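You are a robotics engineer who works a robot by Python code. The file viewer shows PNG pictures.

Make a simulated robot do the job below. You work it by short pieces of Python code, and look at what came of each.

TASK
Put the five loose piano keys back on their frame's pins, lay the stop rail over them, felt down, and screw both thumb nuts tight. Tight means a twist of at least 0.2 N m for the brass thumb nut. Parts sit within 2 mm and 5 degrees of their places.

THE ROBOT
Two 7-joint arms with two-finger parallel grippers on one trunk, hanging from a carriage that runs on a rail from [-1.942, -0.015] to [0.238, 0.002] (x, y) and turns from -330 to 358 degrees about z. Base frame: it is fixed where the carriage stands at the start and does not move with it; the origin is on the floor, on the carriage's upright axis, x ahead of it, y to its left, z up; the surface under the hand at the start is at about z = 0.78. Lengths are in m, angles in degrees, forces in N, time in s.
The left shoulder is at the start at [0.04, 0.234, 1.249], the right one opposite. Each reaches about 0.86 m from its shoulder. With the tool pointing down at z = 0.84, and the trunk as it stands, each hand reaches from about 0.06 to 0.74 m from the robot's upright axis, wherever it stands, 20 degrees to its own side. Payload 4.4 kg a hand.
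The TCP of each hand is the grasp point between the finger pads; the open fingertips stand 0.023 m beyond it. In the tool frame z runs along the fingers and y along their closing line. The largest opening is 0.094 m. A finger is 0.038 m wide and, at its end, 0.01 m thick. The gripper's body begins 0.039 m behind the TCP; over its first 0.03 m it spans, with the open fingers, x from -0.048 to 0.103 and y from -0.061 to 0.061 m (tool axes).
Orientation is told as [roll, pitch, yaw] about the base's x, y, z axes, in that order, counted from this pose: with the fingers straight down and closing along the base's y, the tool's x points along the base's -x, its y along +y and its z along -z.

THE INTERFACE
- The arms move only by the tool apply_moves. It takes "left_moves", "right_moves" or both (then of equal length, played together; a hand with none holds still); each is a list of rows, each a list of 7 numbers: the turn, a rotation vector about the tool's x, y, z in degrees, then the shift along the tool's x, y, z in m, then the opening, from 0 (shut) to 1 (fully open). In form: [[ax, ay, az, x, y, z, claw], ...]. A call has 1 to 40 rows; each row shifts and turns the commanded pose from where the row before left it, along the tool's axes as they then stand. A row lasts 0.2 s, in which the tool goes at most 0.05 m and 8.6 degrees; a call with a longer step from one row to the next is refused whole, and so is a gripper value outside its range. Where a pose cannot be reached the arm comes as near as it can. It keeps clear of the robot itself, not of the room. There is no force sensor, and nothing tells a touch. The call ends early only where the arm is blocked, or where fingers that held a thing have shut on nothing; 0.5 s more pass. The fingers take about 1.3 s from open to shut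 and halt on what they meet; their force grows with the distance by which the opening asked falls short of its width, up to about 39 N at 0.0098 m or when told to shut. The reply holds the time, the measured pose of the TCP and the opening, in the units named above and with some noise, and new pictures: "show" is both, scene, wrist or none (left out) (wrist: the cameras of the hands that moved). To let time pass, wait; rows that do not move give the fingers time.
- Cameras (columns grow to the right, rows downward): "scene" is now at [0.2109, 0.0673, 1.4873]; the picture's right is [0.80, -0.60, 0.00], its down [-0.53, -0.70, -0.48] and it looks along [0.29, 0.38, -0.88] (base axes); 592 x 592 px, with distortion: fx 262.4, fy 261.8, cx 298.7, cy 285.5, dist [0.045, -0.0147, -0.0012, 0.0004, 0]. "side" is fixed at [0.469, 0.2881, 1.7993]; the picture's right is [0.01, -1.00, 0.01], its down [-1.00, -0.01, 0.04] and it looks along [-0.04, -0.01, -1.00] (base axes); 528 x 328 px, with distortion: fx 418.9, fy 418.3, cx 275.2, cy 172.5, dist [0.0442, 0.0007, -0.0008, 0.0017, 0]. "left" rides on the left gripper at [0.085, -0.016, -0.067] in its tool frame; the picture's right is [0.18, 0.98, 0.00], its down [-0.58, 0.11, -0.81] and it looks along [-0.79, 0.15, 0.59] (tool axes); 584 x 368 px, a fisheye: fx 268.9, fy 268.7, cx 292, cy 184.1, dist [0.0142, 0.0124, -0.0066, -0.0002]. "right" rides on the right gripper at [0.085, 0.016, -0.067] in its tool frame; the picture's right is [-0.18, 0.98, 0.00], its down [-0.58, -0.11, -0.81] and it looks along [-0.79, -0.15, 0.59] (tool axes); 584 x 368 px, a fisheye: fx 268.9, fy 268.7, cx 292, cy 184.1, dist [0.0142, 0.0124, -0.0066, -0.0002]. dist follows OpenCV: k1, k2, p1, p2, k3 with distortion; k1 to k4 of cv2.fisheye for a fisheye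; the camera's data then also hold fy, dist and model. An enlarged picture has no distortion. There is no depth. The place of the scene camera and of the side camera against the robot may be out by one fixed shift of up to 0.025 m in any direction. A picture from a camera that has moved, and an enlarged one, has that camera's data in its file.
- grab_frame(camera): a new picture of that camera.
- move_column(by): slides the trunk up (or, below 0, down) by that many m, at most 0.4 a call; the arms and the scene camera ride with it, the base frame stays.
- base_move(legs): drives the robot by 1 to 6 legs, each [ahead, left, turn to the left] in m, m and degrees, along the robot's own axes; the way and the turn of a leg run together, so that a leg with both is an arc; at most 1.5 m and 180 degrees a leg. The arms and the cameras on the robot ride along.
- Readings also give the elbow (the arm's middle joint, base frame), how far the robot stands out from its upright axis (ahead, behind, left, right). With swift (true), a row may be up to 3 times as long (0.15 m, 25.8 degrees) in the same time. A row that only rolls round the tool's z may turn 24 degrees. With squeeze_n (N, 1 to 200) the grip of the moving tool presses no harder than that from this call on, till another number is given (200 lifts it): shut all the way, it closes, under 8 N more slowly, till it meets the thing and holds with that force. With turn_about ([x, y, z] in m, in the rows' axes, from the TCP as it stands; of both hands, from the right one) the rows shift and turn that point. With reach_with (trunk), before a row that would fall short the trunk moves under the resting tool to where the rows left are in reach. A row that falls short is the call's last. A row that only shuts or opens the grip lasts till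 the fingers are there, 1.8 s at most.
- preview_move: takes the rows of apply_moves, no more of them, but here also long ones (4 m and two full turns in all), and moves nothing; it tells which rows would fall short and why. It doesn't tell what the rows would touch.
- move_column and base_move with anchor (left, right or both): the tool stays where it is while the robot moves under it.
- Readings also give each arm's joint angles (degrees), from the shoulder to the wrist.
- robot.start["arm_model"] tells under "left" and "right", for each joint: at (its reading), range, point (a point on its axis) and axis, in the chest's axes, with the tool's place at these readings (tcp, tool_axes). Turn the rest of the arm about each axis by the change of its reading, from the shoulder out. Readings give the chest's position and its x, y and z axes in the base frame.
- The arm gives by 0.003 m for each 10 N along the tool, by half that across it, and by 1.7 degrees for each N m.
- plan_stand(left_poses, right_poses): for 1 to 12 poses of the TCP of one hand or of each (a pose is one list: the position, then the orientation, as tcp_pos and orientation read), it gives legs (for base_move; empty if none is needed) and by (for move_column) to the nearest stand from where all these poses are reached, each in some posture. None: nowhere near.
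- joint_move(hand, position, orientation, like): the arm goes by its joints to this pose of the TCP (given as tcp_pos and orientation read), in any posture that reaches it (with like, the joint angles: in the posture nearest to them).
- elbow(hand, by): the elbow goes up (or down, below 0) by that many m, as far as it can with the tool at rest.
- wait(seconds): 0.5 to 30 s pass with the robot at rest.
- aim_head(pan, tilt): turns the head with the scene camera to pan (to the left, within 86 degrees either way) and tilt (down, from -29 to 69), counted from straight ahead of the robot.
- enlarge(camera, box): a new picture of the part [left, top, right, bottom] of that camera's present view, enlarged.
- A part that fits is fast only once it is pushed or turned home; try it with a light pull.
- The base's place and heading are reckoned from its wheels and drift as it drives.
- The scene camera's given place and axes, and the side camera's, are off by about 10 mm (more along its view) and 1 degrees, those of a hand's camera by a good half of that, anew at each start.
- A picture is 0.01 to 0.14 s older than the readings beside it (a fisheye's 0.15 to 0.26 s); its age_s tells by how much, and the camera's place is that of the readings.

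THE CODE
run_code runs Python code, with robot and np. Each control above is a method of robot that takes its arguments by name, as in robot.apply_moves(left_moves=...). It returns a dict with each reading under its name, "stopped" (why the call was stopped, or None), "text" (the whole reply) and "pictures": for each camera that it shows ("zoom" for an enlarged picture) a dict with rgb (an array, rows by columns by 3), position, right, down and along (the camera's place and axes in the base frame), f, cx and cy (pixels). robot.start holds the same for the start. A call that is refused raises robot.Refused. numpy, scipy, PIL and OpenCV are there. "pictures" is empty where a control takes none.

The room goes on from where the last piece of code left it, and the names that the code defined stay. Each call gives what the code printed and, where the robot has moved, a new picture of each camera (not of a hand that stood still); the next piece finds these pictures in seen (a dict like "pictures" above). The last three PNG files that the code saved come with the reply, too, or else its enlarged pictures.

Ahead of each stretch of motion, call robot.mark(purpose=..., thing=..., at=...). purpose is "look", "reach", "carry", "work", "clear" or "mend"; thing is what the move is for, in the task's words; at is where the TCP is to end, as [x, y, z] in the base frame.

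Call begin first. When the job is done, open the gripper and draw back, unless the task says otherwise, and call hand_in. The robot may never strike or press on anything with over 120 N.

Request:
begin()

```text
The code runs in /workdir/runs/start0.
time_s: 0.0
left_tcp_pos: [0.2861, 0.4334, 1.0806]
left_orientation: [0.0, 0.1, -0.1]
left_finger_gap: 0.0939
left_joint angles: [-25.4, 71.4, 35.1, 137.3, 84.5, -107.9, 36.9]
left_elbow: [0.0202, 0.5949, 1.1478]
right_tcp_pos: [0.5894, 0.0631, 1.1657]
right_orientation: [0.1, -0.1, -0.1]
right_finger_gap: 0.0941
right_joint angles: [95.6, 1.0, -85.4, 63.3, -87.1, 96.6, -117.4]
right_elbow: [0.4114, -0.2098, 1.2889]
trunk travel left (down, up): [-0.386, 0.384]
robot x, y, heading: [0.0025, 0.0, -0.2]
stands out: [0.641, 0.094, 0.675, 0.294]
chest position: [0.0001, -0.0008, 1.2498]
chest axes: [[1.0, 0.0, 0.0], [0.0, 1.0, 0.0], [0.0, 0.0, 1.0]]
head pan, tilt: [52.9, 61.3]
at 0 s; pictures: scene, right, left, side
```

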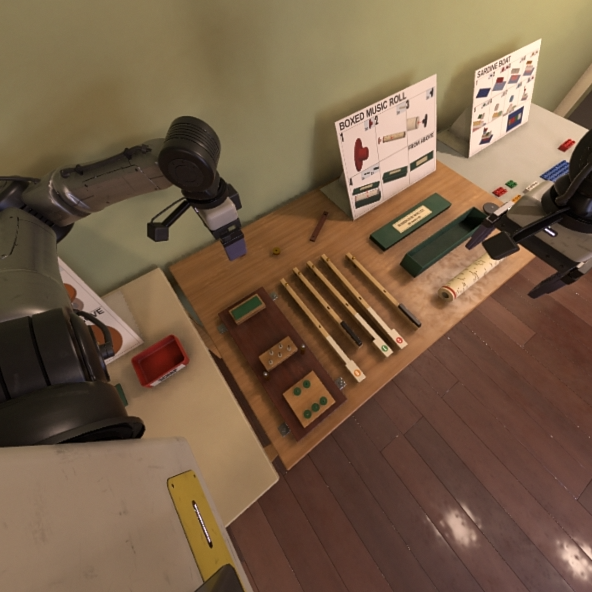

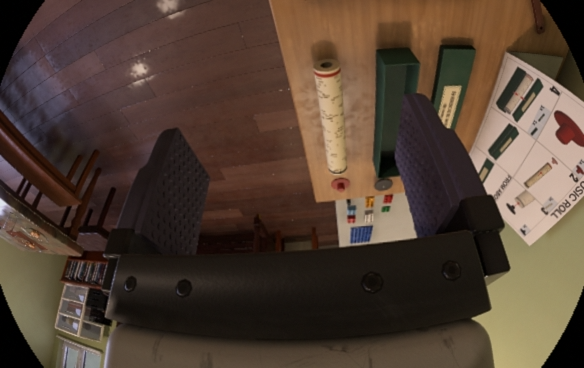

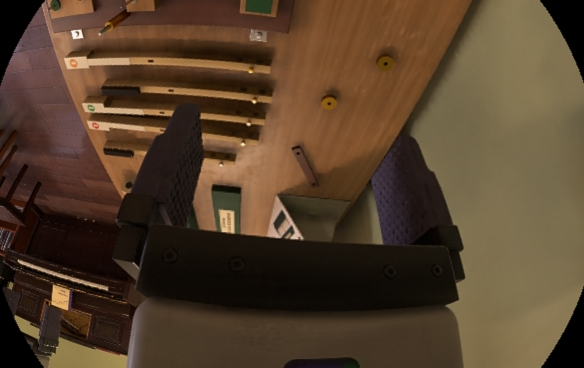

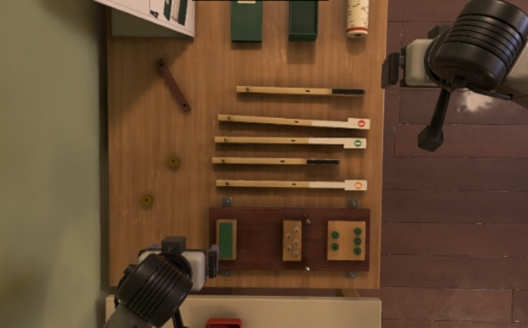

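```python
import json
print(robot.start.keys())
print(robot.start['text'])
print(robot.start['arm_model'])
for k,p in robot.start['pictures'].items():
    print(k,{a:b for a,b in p.items() if a!='rgb'})
r=robot.enlarge(camera='side',box=[200,190,380,290])
print(r['text']); print({a:b for a,b in r['pictures']['zoom'].items() if a!='rgb'}, r['pictures']['zoom']['rgb'].shape)
r=robot.enlarge(camera='side',box=[200,80,380,200])
r=robot.enlarge(camera='scene',box=[210,275,370,445])
```

```text
dict_keys(['stopped', 'text', 'time_s', 'left_tcp_pos', 'left_orientation', 'left_finger_gap', 'left_joint angles', 'left_elbow', 'right_tcp_pos', 'right_orientation', 'right_finger_gap', 'right_joint angles', 'right_elbow', 'trunk travel left (down, up)', 'robot x, y, heading', 'stands out', 'chest position', 'chest axes', 'head pan, tilt', 'pictures', 'arm_model'])
time_s: 0.0
left_tcp_pos: [0.2861, 0.4334, 1.0806]
left_orientation: [0.0, 0.1, -0.1]
left_finger_gap: 0.0939
left_joint angles: [-25.4, 71.4, 35.1, 137.3, 84.5, -107.9, 36.9]
left_elbow: [0.0202, 0.5949, 1.1478]
right_tcp_pos: [0.5894, 0.0631, 1.1657]
right_orientation: [0.1, -0.1, -0.1]
right_finger_gap: 0.0941
right_joint angles: [95.6, 1.0, -85.4, 63.3, -87.1, 96.6, -117.4]
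right_elbow: [0.4114, -0.2098, 1.2889]
trunk travel left (down, up): [-0.386, 0.384]
robot x, y, heading: [0.0025, 0.0, -0.2]
stands out: [0.641, 0.094, 0.675, 0.294]
chest position: [0.0001, -0.0008, 1.2498]
chest axes: [[1.0, 0.0, 0.0], [0.0, 1.0, 0.0], [0.0, 0.0, 1.0]]
head pan, tilt: [52.9, 61.3]
{'left': {'at': [-25.42, 71.37, 35.1, 137.3, 84.48, -107.9, 36.94], 'range': [[-66.0, 170.0], [-23.0, 147.0], [-147.0, 147.0], [2.0, 144.0], [-164.0, 164.0], [-115.0, 115.0], [-172.0, 172.0]], 'point': [[0.04, 0.1614, 0.0], [0.04, 0.2344, 0.0], [0.0246, 0.3408, -0.0324], [0.0191, 0.595, -0.1036], [0.1177, 0.5597, -0.0745], [0.286, 0.4331, -0.0064], [0.286, 0.4331, -0.0614]], 'axis': [[0.0, -1.0, 0.0], [0.9031, 0.0, -0.4293], [0.1371, -0.9476, 0.2885], [0.1865, -0.2613, -0.9471], [-0.7605, 0.5719, -0.3076], [-0.6012, -0.7991, 0.0006], [0.0002, 0.0006, 1.0]], 'slides': [False, False, False, False, False, False, False], 'tcp': [0.286, 0.433, -0.1684], 'tool_axes': [[-1.0, 0.0003, 0.0002], [0.0003, 1.0, -0.0006], [-0.0002, -0.0006, -1.0]]}, 'right': {'at': [95.56, 1.02, -85.43, 63.26, -87.11, 96.65, -117.38], 'range': [[-66.0, 170.0], [-23.0, 147.0], [-147.0, 147.0], [2.0, 144.0], [-164.0, 164.0], [-115.0, 115.0], [-172.0, 172.0]], 'point': [[0.04, -0.1614, 0.0], [0.04, -0.2343, 0.0], [0.1518, -0.2363, 0.0109], [0.413, -0.2098, 0.0388], [0.4882, -0.1325, 0.0525], [0.5893, 0.0627, 0.0782], [0.5893, 0.0628, 0.0232]], 'axis': [[0.0, -1.0, 0.0], [0.0969, 0.0, -0.9953], [0.9951, -0.0178, 0.0969], [-0.098, -0.0797, 0.992], [0.4567, 0.882, 0.116], [-0.888, 0.4598, 0.0], [0.0001, 0.0003, -1.0]], 'slides': [False, False, False, False, False, False, False], 'tcp': [0.5893, 0.0628, -0.0838], 'tool_axes': [[-1.0, -0.0001, -0.0001], [-0.0001, 1.0, 0.0003], [0.0001, 0.0003, -1.0]]}}
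scene {'position': array([0.2109, 0.0673, 1.4873]), 'right': array([ 0.7973, -0.6036,  0.    ]), 'down': array([-0.5293, -0.6992, -0.4807]), 'along': array([ 0.2901,  0.3832, -0.8769]), 'f': 262.4, 'cx': 298.7, 'cy': 285.5, 'fy': 261.8, 'dist': array([ 0.045 , -0.0147, -0.0012,  0.0004,  0.    ]), 'model': 'radial', 'age_s': 0.048}
right {'position': array([0.5037, 0.079 , 1.2328]), 'right': array([1.837e-01, 9.830e-01, 9.000e-04]), 'down': array([ 0.5809, -0.1093,  0.8066]), 'along': array([ 0.793 , -0.1476, -0.5911]), 'f': 268.9, 'cx': 292.0, 'cy': 184.1, 'fy': 268.7, 'dist': array([ 0.0142,  0.0124, -0.0066, -0.0002]), 'model': 'fisheye', 'age_s': 0.223}
left {'position': array([0.2003, 0.4158, 1.15  ]), 'right': array([-1.828e-01,  9.832e-01,  5.000e-04]), 'down': array([0.5819, 0.1078, 0.806 ]), 'along': array([ 0.7924,  0.1476, -0.5919]), 'f': 268.9, 'cx': 292.0, 'cy': 184.1, 'fy': 268.7, 'dist': array([ 0.0142,  0.0124, -0.0066, -0.0002]), 'model': 'fisheye', 'age_s': 0.166}
side {'position': array([0.469 , 0.2881, 1.7993]), 'right': array([ 0.0076, -0.9999,  0.0078]), 'down': array([-0.999 , -0.0072,  0.0438]), 'along': array([-0.0438, -0.0081, -0.999 ]), 'f': 418.9, 'cx': 275.2, 'cy': 172.5, 'fy': 418.3, 'dist': array([ 0.0442,  0.0007, -0.0008,  0.0017,  0.    ]), 'model': 'radial', 'age_s': 0.025}
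2.94 times; it has an f, cx and cy of its own
{'position': array([0.469 , 0.2881, 1.7993]), 'right': array([ 0.0076, -0.9999,  0.0078]), 'down': array([-0.999 , -0.0072,  0.0438]), 'along': array([-0.0438, -0.0081, -0.999 ]), 'f': 1232.1, 'cx': 221.0, 'cy': -34.1, 'age_s': 0.025} (328, 528, 3)
at 0 s; pictures: 002_zoom.png, 003_zoom.png, 004_zoom.png
```

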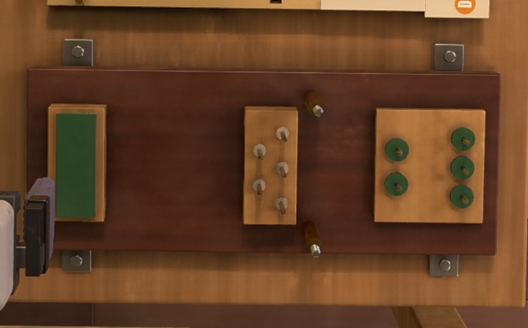

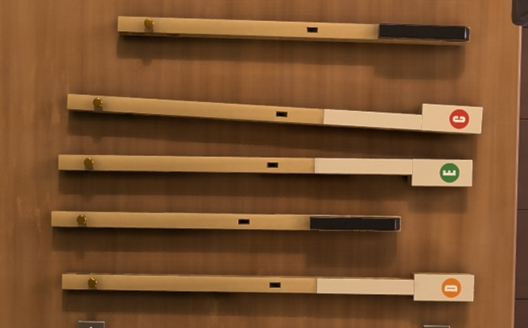

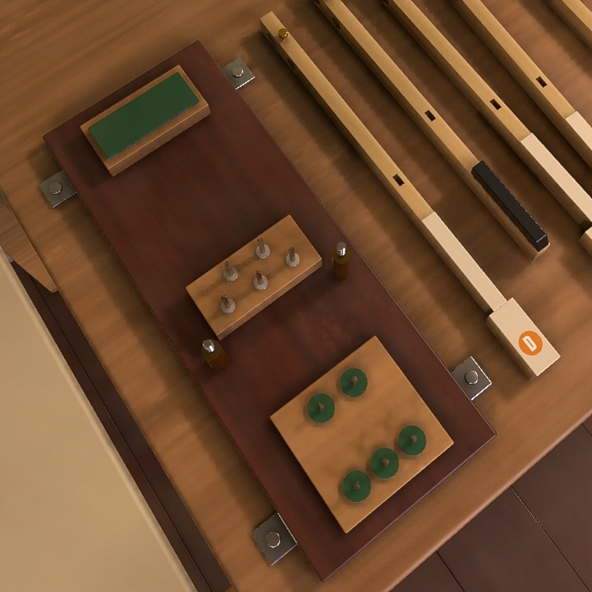

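```python
import cv2
from PIL import Image
def zoom(cam,box):
    r=robot.enlarge(camera=cam,box=[float(b) for b in box]); return r['pictures']['zoom']
def save(p,name,s=1):
    a=p['rgb'] if isinstance(p,dict) else p
    a=np.ascontiguousarray(a)
    if s!=1: a=cv2.resize(a,None,fx=s,fy=s,interpolation=cv2.INTER_CUBIC)
    Image.fromarray(a).save(name)
def ray(p,u,v):
    fx=p['f']; fy=p.get('fy',fx)
    K=np.array([[fx,0,p['cx']],[0,fy,p['cy']],[0,0,1.]])
    pt=np.array([[[u,v]]],float)
    if 'dist' in p and p.get('model')=='fisheye':
        x,y=cv2.fisheye.undistortPoints(pt,K,np.array(p['dist']))[0,0]
    elif 'dist' in p:
        x,y=cv2.undistortPoints(pt,K,np.array(p['dist']))[0,0]
    else:
        x,y=(u-p['cx'])/fx,(v-p['cy'])/fy
    d=x*np.array(p['right'])+y*np.array(p['down'])+np.array(p['along'])
    return np.array(p['position']),d/np.linalg.norm(d)
def atz(p,u,v,z):
    o,d=ray(p,u,v); return o+d*(z-o[2])/d[2]
def proj(p,X):
    X=np.atleast_2d(np.array(X,float))-p['position']
    c=np.stack([X@p['right'],X@p['down'],X@p['along']],1)
    fx=p['f']; fy=p.get('fy',fx)
    K=np.array([[fx,0,p['cx']],[0,fy,p['cy']],[0,0,1.]])
    if 'dist' in p and p.get('model')=='fisheye':
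        return cv2.fisheye.projectPoints(c[None],np.zeros(3),np.zeros(3),K,np.array(p['dist']))[0][0]
    return cv2.projectPoints(c,np.zeros(3),np.zeros(3),K,np.array(p.get('dist',np.zeros(5)),float))[0][:,0]
def tri(obs):
    A=np.zeros((3,3));b=np.zeros(3);R=[]
    for p,u,v in obs:
        o,d=ray(p,u,v);M=np.eye(3)-np.outer(d,d);A+=M;b+=M@o;R.append((o,M))
    X=np.linalg.solve(A,b)
    return X,[np.linalg.norm(M@(X-o)) for o,M in R]
np.set_printoptions(precision=4,suppress=True,linewidth=150)
Z={}
Z['s_bal']=zoom('side',[262,205,350,275]); save(Z['s_bal'],'a.png',2)
Z['c_bal']=zoom('scene',[245,320,344,419]); save(Z['c_bal'],'b.png',1.7)
Z['s_nut']=zoom('side',[110,50,240,220]); save(Z['s_nut'],'c.png',2)
for k in Z: print(k,{a:b for a,b in Z[k].items() if a in('f','cx','cy')},Z[k]['rgb'].shape)
```

```text
s_bal {'f': 1966.3, 'cx': 119.7, 'cy': -152.5} (328, 528, 3)
c_bal {'f': 1571.0, 'cx': 321.0, 'cy': -204.6} (592, 592, 3)
s_nut {'f': 810.6, 'cx': 456.9, 'cy': 236.2} (328, 528, 3)
at 0 s; pictures: a.png, b.png, c.png
```

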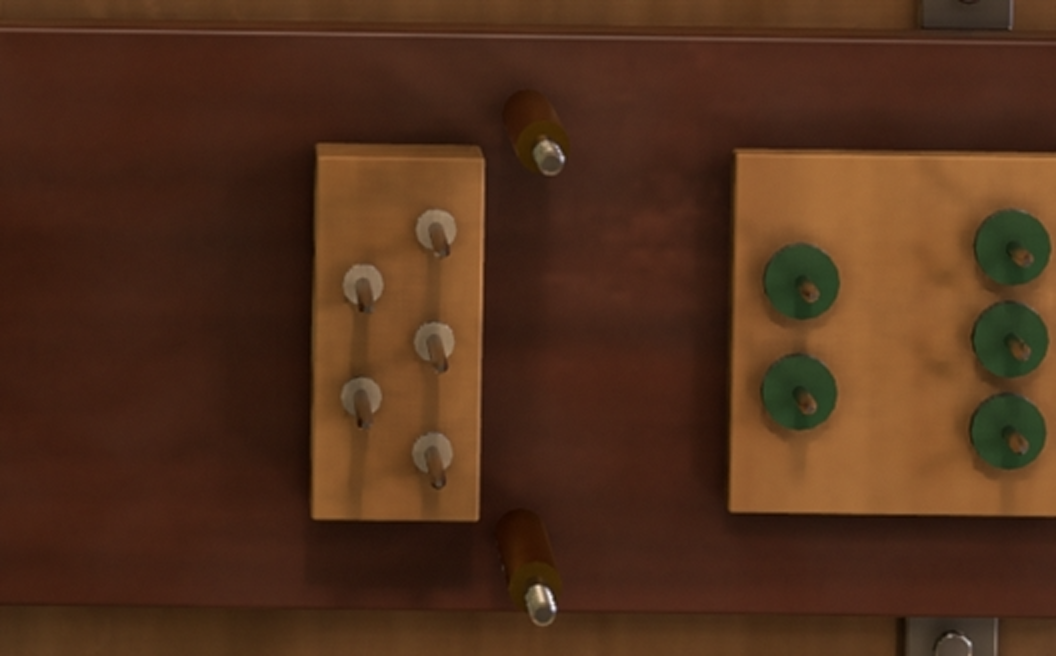

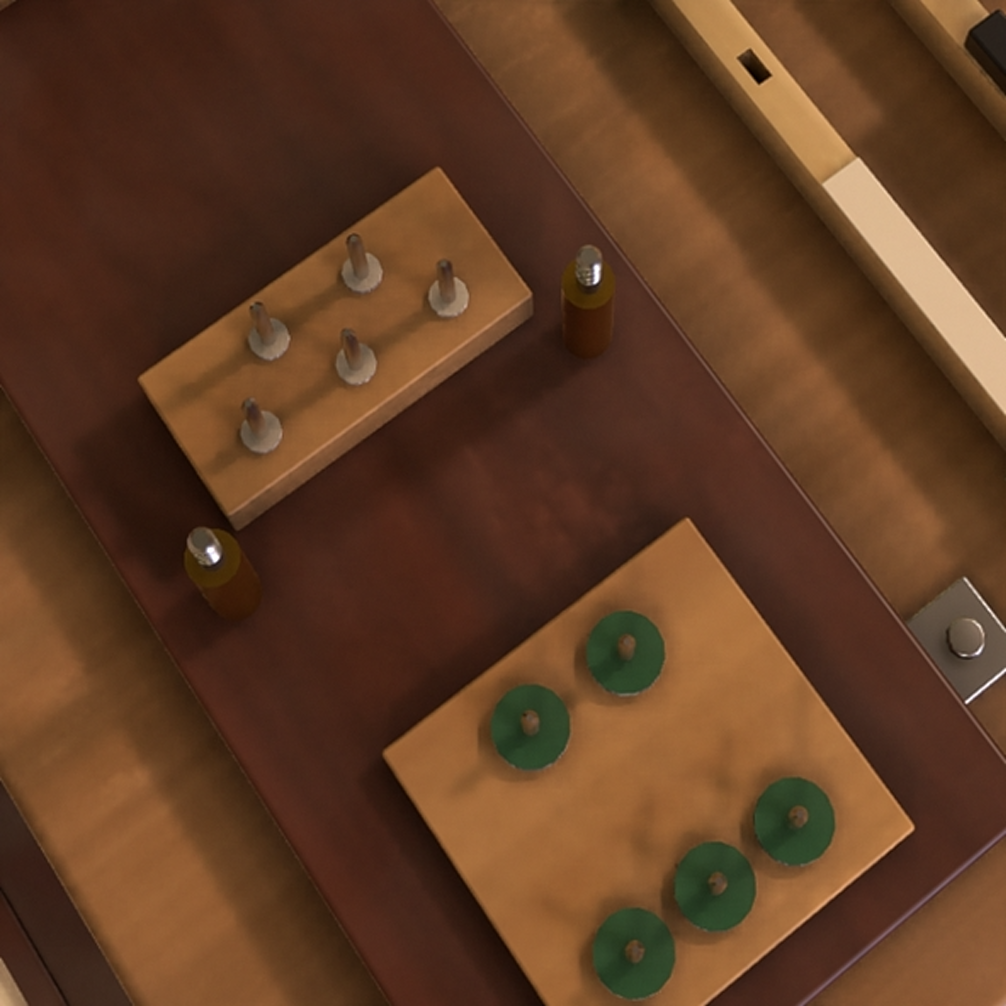

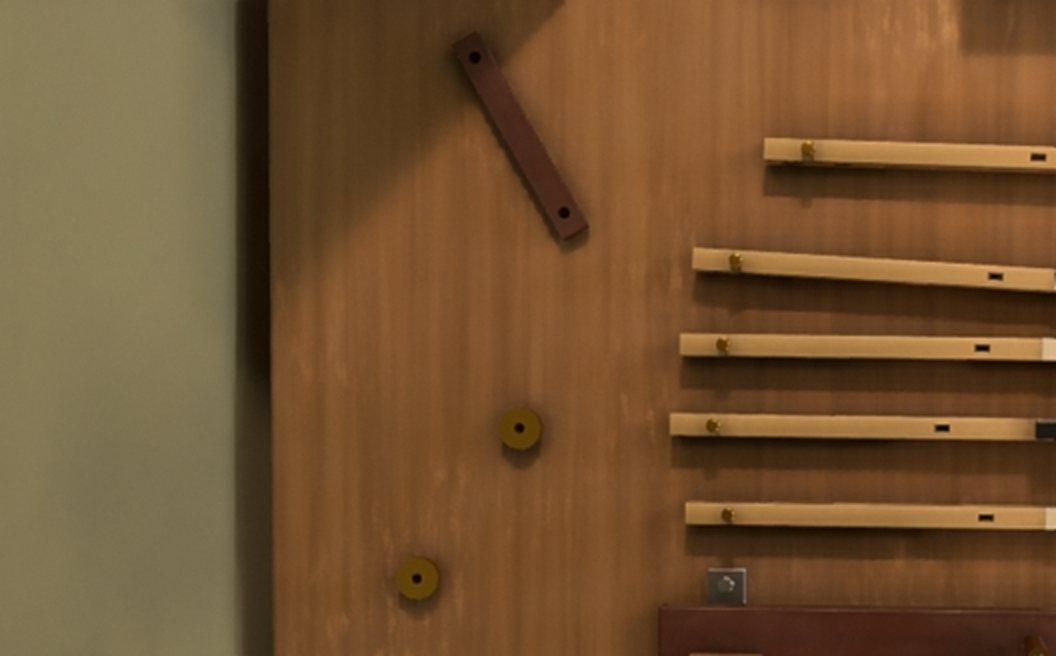

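```python
Z['l_rail']=zoom('left',[260,135,358,197]); save(Z['l_rail'],'a.png',1.7)
Z['l_nut']=zoom('left',[300,45,420,120]); save(Z['l_nut'],'b.png',1.7)
Z['l_keys']=zoom('left',[50,0,300,160]); save(Z['l_keys'],'c.png',1.7)
for k in Z: print(k,{a:b for a,b in Z[k].items() if a!='rgb'},Z[k]['rgb'].shape)
```

```text
s_bal {'position': array([0.469 , 0.2881, 1.7993]), 'right': array([ 0.0076, -0.9999,  0.0078]), 'down': array([-0.999 , -0.0072,  0.0438]), 'along': array([-0.0438, -0.0081, -0.999 ]), 'f': 1966.3, 'cx': 119.7, 'cy': -152.5, 'age_s': 0.025} (328, 528, 3)
c_bal {'position': array([0.2109, 0.0673, 1.4873]), 'right': array([ 0.7973, -0.6036,  0.    ]), 'down': array([-0.5293, -0.6992, -0.4807]), 'along': array([ 0.2901,  0.3832, -0.8769]), 'f': 1571.0, 'cx': 321.0, 'cy': -204.6, 'age_s': 0.048} (592, 592, 3)
s_nut {'position': array([0.469 , 0.2881, 1.7993]), 'right': array([ 0.0076, -0.9999,  0.0078]), 'down': array([-0.999 , -0.0072,  0.0438]), 'along': array([-0.0438, -0.0081, -0.999 ]), 'f': 810.6, 'cx': 456.9, 'cy': 236.2, 'age_s': 0.025} (328, 528, 3)
l_rail {'position': array([0.2003, 0.4158, 1.15  ]), 'right': array([-0.1828,  0.9832,  0.0005]), 'down': array([0.5819, 0.1078, 0.806 ]), 'along': array([ 0.7924,  0.1476, -0.5919]), 'f': 1562.1, 'cx': 188.8, 'cy': 400.7, 'age_s': 0.166} (584, 584, 3)
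l_nut {'position': array([0.2003, 0.4158, 1.15  ]), 'right': array([-0.1828,  0.9832,  0.0005]), 'down': array([0.5819, 0.1078, 0.806 ]), 'along': array([ 0.7924,  0.1476, -0.5919]), 'f': 1089.3, 'cx': -33.3, 'cy': 759.8, 'age_s': 0.166} (584, 584, 3)
l_keys {'position': array([0.2003, 0.4158, 1.15  ]), 'right': array([-0.1828,  0.9832,  0.0005]), 'down': array([0.5819, 0.1078, 0.806 ]), 'along': array([ 0.7924,  0.1476, -0.5919]), 'f': 360.7, 'cx': 571.2, 'cy': 525.6, 'age_s': 0.166} (584, 584, 3)
at 0 s; pictures: a.png, b.png, c.png
```

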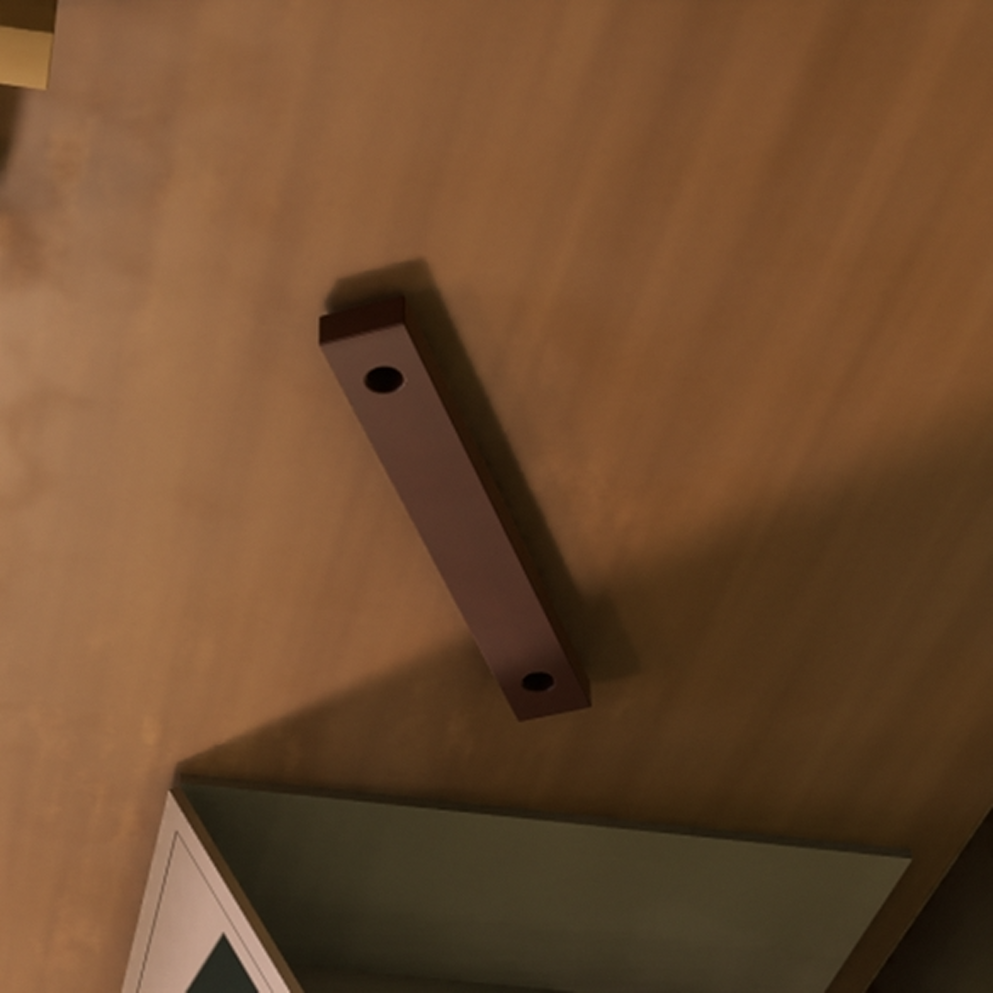

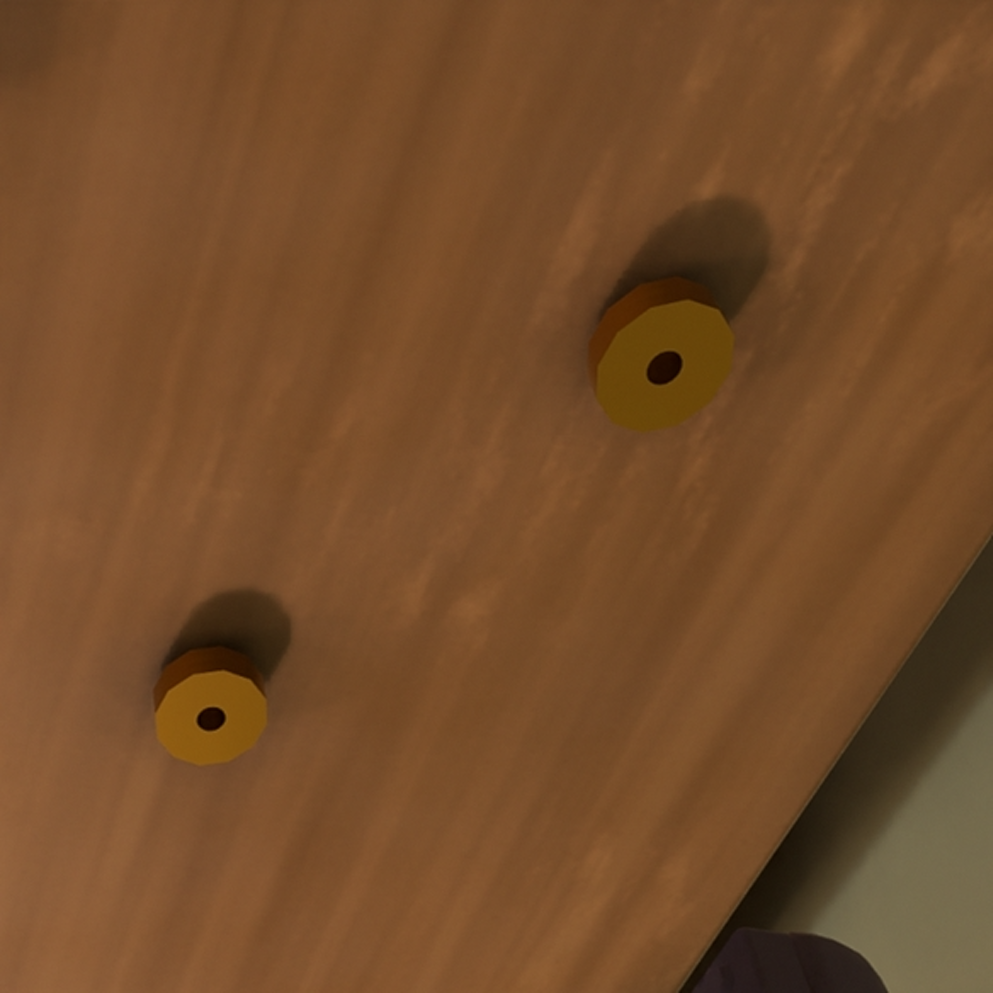

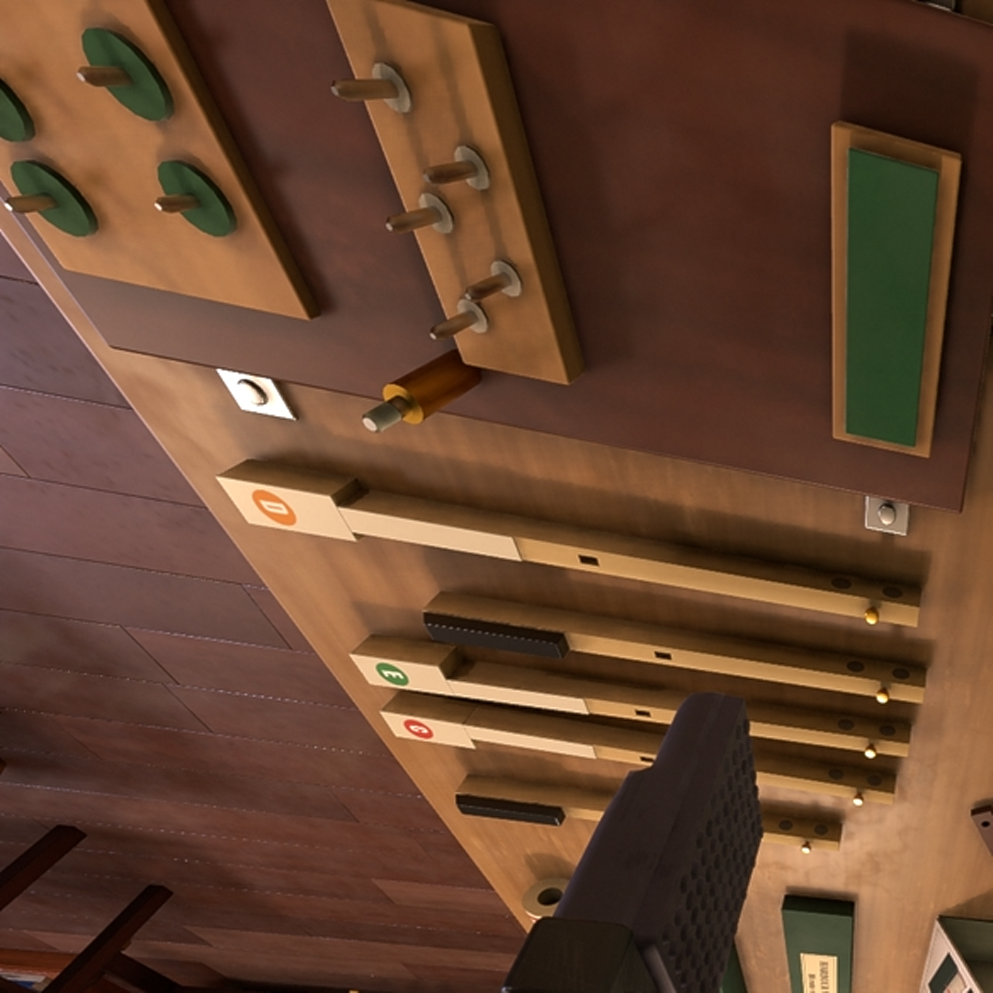

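```python
Z['c_rail']=zoom('scene',[255,190,354,289]); save(Z['c_rail'],'a.png',1.7)
Z['c_kf']=zoom('scene',[328,290,427,389]); save(Z['c_kf'],'b.png',1.7)
Z['c_kb']=zoom('scene',[270,245,369,344]); save(Z['c_kb'],'c.png',1.7)
```

```text
at 0 s; pictures: a.png, b.png, c.png
```

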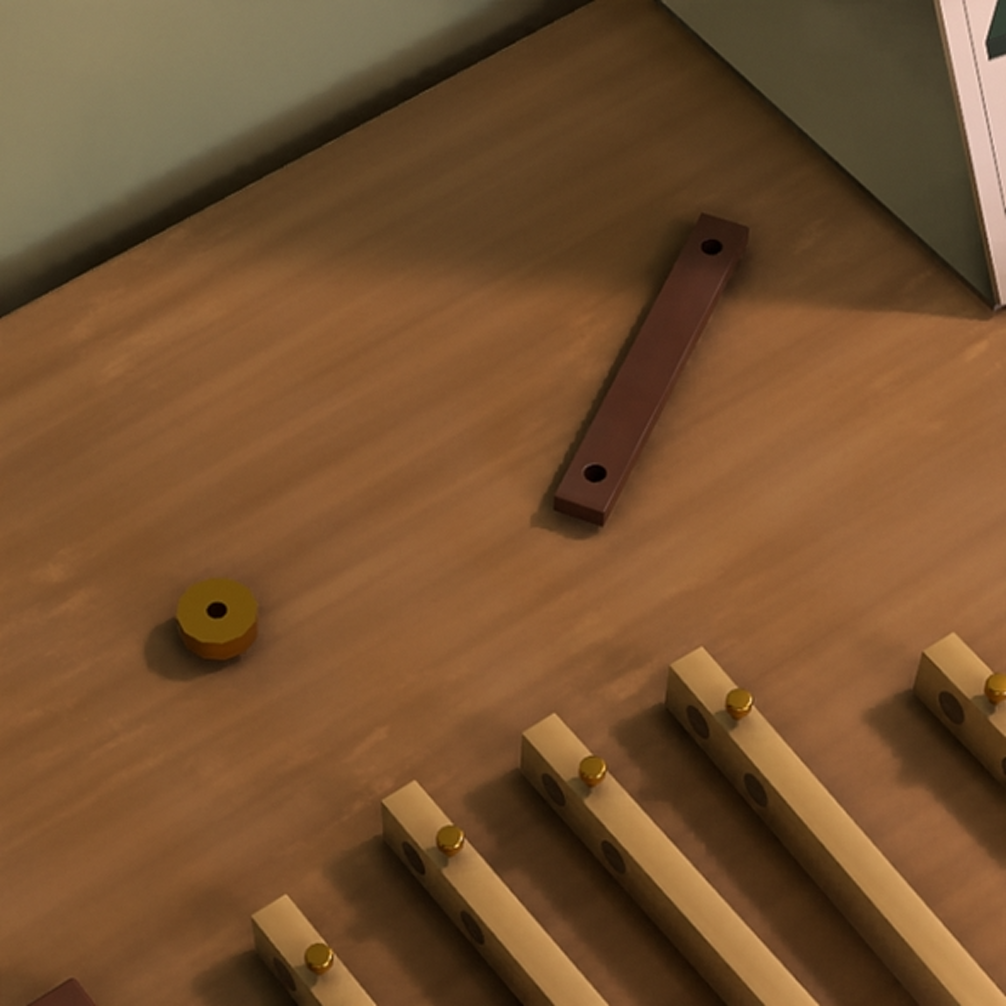

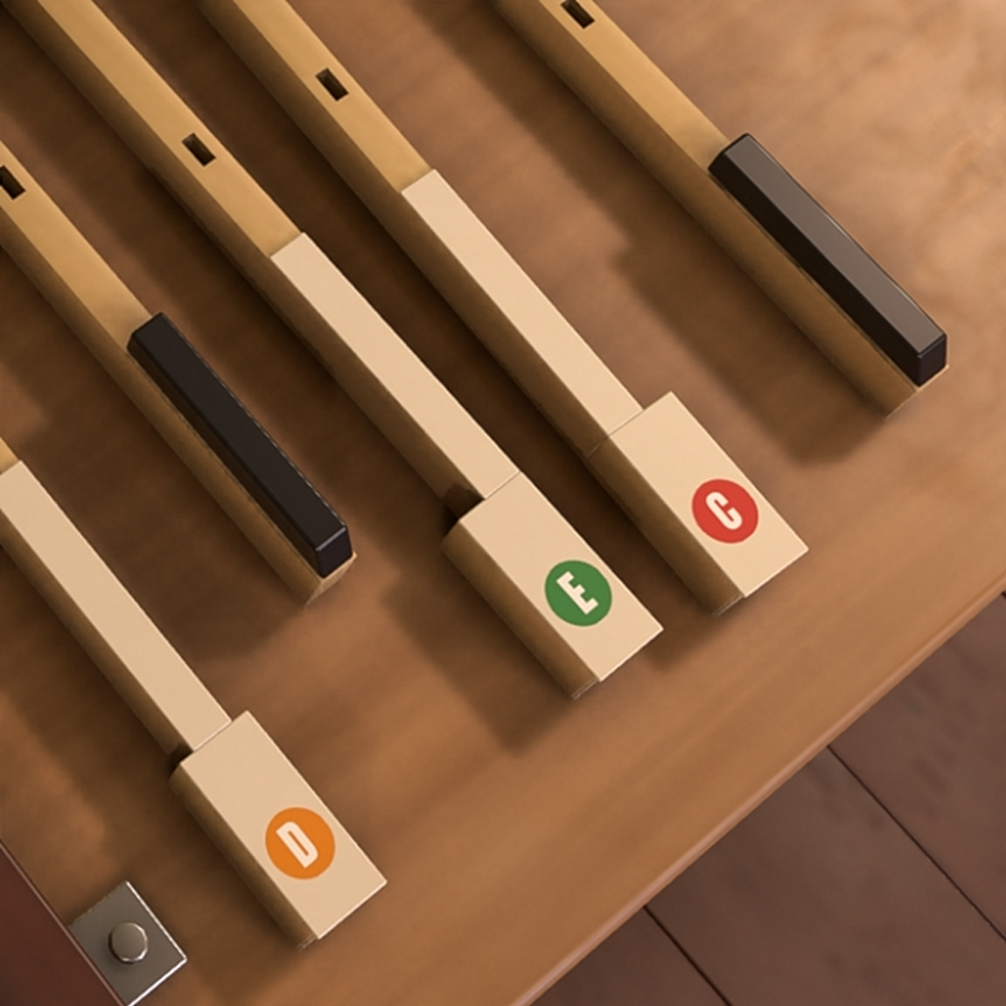

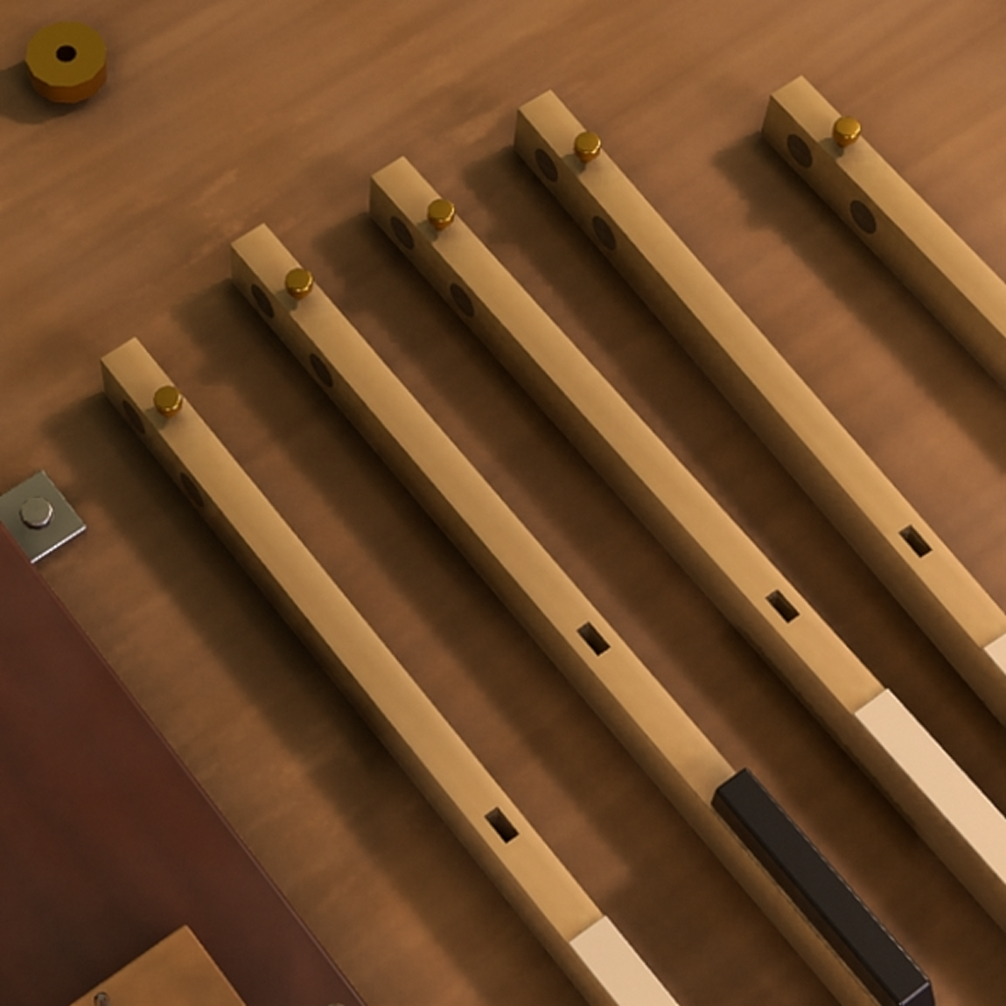

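```python
SC={'s_bal':2,'s_nut':2}
def ob(k,u,v,s=None):
    s=s or SC.get(k,1.7); return (Z[k],(u+.5)/s-.5,(v+.5)/s-.5)
P0={
'wE':[('s_bal',436,229),('c_bal',448,297),('l_keys',472,315)],
'wDs':[('s_bal',363,284),('c_bal',362,273),('l_keys',505,279)],
'wD':[('s_bal',434,341),('c_bal',356,364),('l_keys',435,214)],
'wCs':[('s_bal',361,396),('c_bal',268,339),('l_keys',471,168)],
'wC':[('s_bal',432,452),('c_bal',261,431),('l_keys',391,88)],
'tE':[('s_bal',443,251),('c_bal',446,265),('l_keys',433,335)],
'tD':[('s_bal',441,367),('c_bal',348,334),('l_keys',389,226)],
'tC':[('s_bal',438,482),('c_bal',249,403),('l_keys',334,90)],
'studP':[('s_bal',550,160),('c_bal',589,257),('l_keys',370,424)],
'studM':[('s_bal',542,610),('c_bal',203,540)],
'b1':[('s_bal',316,156),('c_bal',439,168),('l_keys',568,383)],
'b2':[('s_bal',484,159),('c_bal',531,293),('l_keys',465,363)],
'b3':[('s_bal',479,521),('c_bal',229,516)],
'b4':[('s_bal',311,518),('c_bal',139,379),('l_keys',470,23)],
'f1':[('s_bal',735,152),('c_bal',687,519),('l_keys',308,318)],
'nut1':[('s_nut',519,428),('c_rail',217,610),('l_nut',211,718)],
'nut2':[('s_nut',417,579),('l_nut',664,368)],
'r1':[('s_nut',564,213),('c_rail',595,473),('l_rail',384,379)],
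'r2':[('s_nut',475,57),('c_rail',711,246),('l_rail',538,681)],
'slD':[('s_nut',986,518),('c_kb',502,825),('l_keys',588,560)],
'slB1':[('s_nut',942,428),('c_kb',594,639),('l_keys',663,656)],
'slE':[('s_nut',982,348),('c_kb',783,606),('l_keys',643,713)],
'slC':[('s_nut',995,276),('c_kb',916,541)],
}
for k,v in P0.items():
    o=[ob(*a) for a in v]
    X,e=tri(o); s=f'{k} {X} {np.array(e)*1000}'
    if len(o)==3: s+=f' sc {tri(o[:2])[0]} cl {tri(o[1:])[0]}'
    print(s)
```

```text
wE [0.2965 0.229  0.8183] [4.3601 4.6752 1.5281] sc [0.2966 0.2275 0.8275] cl [0.2997 0.2277 0.8126]
wDs [0.2826 0.247  0.8192] [4.377  4.7571 1.3491] sc [0.2829 0.2455 0.8274] cl [0.2857 0.2458 0.8135]
wD [0.2684 0.2291 0.8194] [4.448  4.5358 1.4305] sc [0.2687 0.2278 0.8277] cl [0.2713 0.2278 0.814 ]
wCs [0.2543 0.2473 0.8197] [4.3144 4.6062 1.2555] sc [0.2548 0.2459 0.8275] cl [0.2569 0.2462 0.8144]
wC [0.2403 0.2295 0.8199] [4.3245 4.4547 1.3055] sc [0.2409 0.2282 0.8283] cl [0.2427 0.2283 0.815 ]
tE [0.2966 0.2287 0.8478] [4.5889 4.8821 1.4768] sc [0.2967 0.2273 0.8566] cl [0.3    0.2273 0.8424]
tD [0.2682 0.2291 0.8488] [4.4916 4.5891 1.392 ] sc [0.2685 0.2277 0.8569] cl [0.2711 0.2277 0.8438]
tC [0.2401 0.2295 0.8498] [4.4534 4.562  1.2178] sc [0.2407 0.2283 0.8575] cl [0.2426 0.2282 0.8452]
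studP [0.3222 0.2048 0.8686] [4.3813 4.316  1.6486] sc [0.3218 0.2036 0.8765] cl [0.3257 0.2032 0.8638]
studM [0.2149 0.2046 0.8771] [4.0374 4.0374]
b1 [0.3143 0.2586 0.8156] [4.4852 5.3461 1.3408] sc [0.3145 0.2571 0.8239] cl [0.3179 0.2572 0.8092]
b2 [0.3141 0.2175 0.816 ] [4.4923 4.6246 1.9268] sc [0.314  0.2158 0.8272] cl [0.3177 0.2163 0.8101]
b3 [0.2236 0.2163 0.828 ] [4.0007 4.0007]
b4 [0.2228 0.2594 0.817 ] [4.5323 5.1038 1.175 ] sc [0.2238 0.2579 0.8248] cl [0.2251 0.2582 0.8117]
f1 [0.3139 0.152  0.8028] [4.2803 4.0246 1.832 ] sc [0.3134 0.1514 0.8127] cl [0.3171 0.1502 0.7977]
nut1 [0.4558 0.5249 0.7877] [5.1147 7.989  3.1881] sc [0.4553 0.5193 0.7999] cl [0.4692 0.5341 0.7668]
nut2 [0.3564 0.589  0.7897] [0.544 0.544]
r1 [0.59   0.4981 0.7838] [5.4124 8.1979 3.614 ] sc [0.5869 0.4917 0.7972] cl [0.6074 0.5057 0.7653]
r2 [0.686  0.5537 0.7828] [5.5805 8.8953 4.4973] sc [0.6812 0.5455 0.7973] cl [0.7088 0.5648 0.7626]
slD [0.4019 0.2345 0.7987] [4.4979 5.2651 1.9206] sc [0.4009 0.2327 0.8095] cl [0.4072 0.2332 0.7913]
slB1 [0.4575 0.2621 0.7977] [4.6744 5.6084 2.18  ] sc [0.4559 0.2599 0.8082] cl [0.4644 0.2611 0.7891]
slE [0.5073 0.2379 0.7964] [4.8158 5.7273 2.5729] sc [0.5047 0.2358 0.808 ] cl [0.5153 0.2367 0.7876]
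slC [0.5485 0.2282 0.8077] [4.4002 4.4002]
at 0 s; pictures: none, as the robot has not moved
```

```python
import time
t0=time.time()
g=robot.grab_frame(camera='left'); print(g.keys(), g['text'], {a:b for a,b in g['pictures']['left'].items() if a!='rgb'})
PICS=[]
def add(cam,box,ep):
    p=zoom(cam,box); p['cam']=cam; p['ep']=ep; p['id']=len(PICS); PICS.append(p); return p
for k,p in Z.items():
    p['cam']={'s':'side','c':'scene','l':'left'}[k[0]]; p['ep']=0; p['id']=len(PICS); PICS.append(p)
for u in (203,287):
    for v in (80,130,175,222): add('side',[u,v,u+88,v+55],0)
add('side',[130,57,218,115],0); add('side',[120,153,208,210],0)
for b in ([212,280],[265,350]): add('scene',[b[0],b[1],b[0]+99,b[1]+99],0)
for b in ([40,0,130,60],[90,0,180,60],[215,0,305,70],[55,45,145,135],[130,45,220,135],[205,55,295,145],[90,110,180,170],[190,120,260,180]): add('left',b,0)
print(len(PICS), time.time()-t0)
from scipy.spatial.transform import Rotation as Rot
R0=np.diag([-1.,1,-1])
def Rof(o): return Rot.from_euler('xyz',o,degrees=True).as_matrix()@R0
def Oof(R): return Rot.from_matrix(R@R0).as_euler('xyz',degrees=True)
def rows_for(p,R,way):
    rows=[]
    for q,S,c in way:
        q=np.array(q,float)
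        rows.append([*map(float,Rot.from_matrix(R.T@S).as_rotvec(degrees=True)),*map(float,R.T@(q-p)),float(c)]); p,R=q,S
    return rows
p0=np.array(robot.start['left_tcp_pos']);Rs=Rof(robot.start['left_orientation'])
Y=lambda a:Rof([0,0,a])
for way in ([([0.403,0.28,0.9],Y(90),.4),([0.403,0.28,0.81],Y(90),.4),([0.403,0.28,0.91],Y(90),.4),([0.24,0.28,0.91],Y(90),.4),([0.24,0.28,0.85],Y(90),.4),([0.255,0.17,0.91],Y(90),.4),([0.255,0.17,0.86],Y(90),.4),([0.62,0.13,0.9],Y(90),.4),([0.62,0.13,0.82],Y(90),.4)],
            [([0.64,0.525,0.9],Y(30),.4),([0.64,0.525,0.8],Y(30),.4)]):
    r=robot.preview_move(left_moves=rows_for(p0,Rs,way)); print(r)
```

```text
dict_keys(['stopped', 'text', 'taken', 'pictures']) taken {'position': array([0.2003, 0.4158, 1.15  ]), 'right': array([-0.1828,  0.9832,  0.0005]), 'down': array([0.5819, 0.1078, 0.806 ]), 'along': array([ 0.7924,  0.1476, -0.5919]), 'f': 268.9, 'cx': 292.0, 'cy': 184.1, 'fy': 268.7, 'dist': array([ 0.0142,  0.0124, -0.0066, -0.0002]), 'model': 'fisheye', 'age_s': 0.166}
29 26.863924026489258
{'stopped': None, 'text': 'left hand would fall short: row 4 (row 4: joint 4 at its end (1 is at the shoulder); short by 0.012 m and 0.0 degrees; another posture of the arm reaches the last pose; with reach_with the robot looks for a place from which the rows are in reach)', 'left hand would fall short': 'row 4 (row 4: joint 4 at its end (1 is at the shoulder); short by 0.012 m and 0.0 degrees; another posture of the arm reaches the last pose; with reach_with the robot looks for a place from which the rows are in reach)', 'pictures': {}}
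{'stopped': None, 'text': 'left hand would fall short: row 2 (row 2: the arm is stretched; short by 0.06 m and 0.0 degrees; the last pose is in reach with the trunk moved by -0.1 m; with reach_with the robot looks for a place from which the rows are in reach)', 'left hand would fall short': 'row 2 (row 2: the arm is stretched; short by 0.06 m and 0.0 degrees; the last pose is in reach with the trunk moved by -0.1 m; with reach_with the robot looks for a place from which the rows are in reach)', 'pictures': {}}
at 0 s; pictures: scene, side, 032_zoom.png, 033_zoom.png, 034_zoom.png
```

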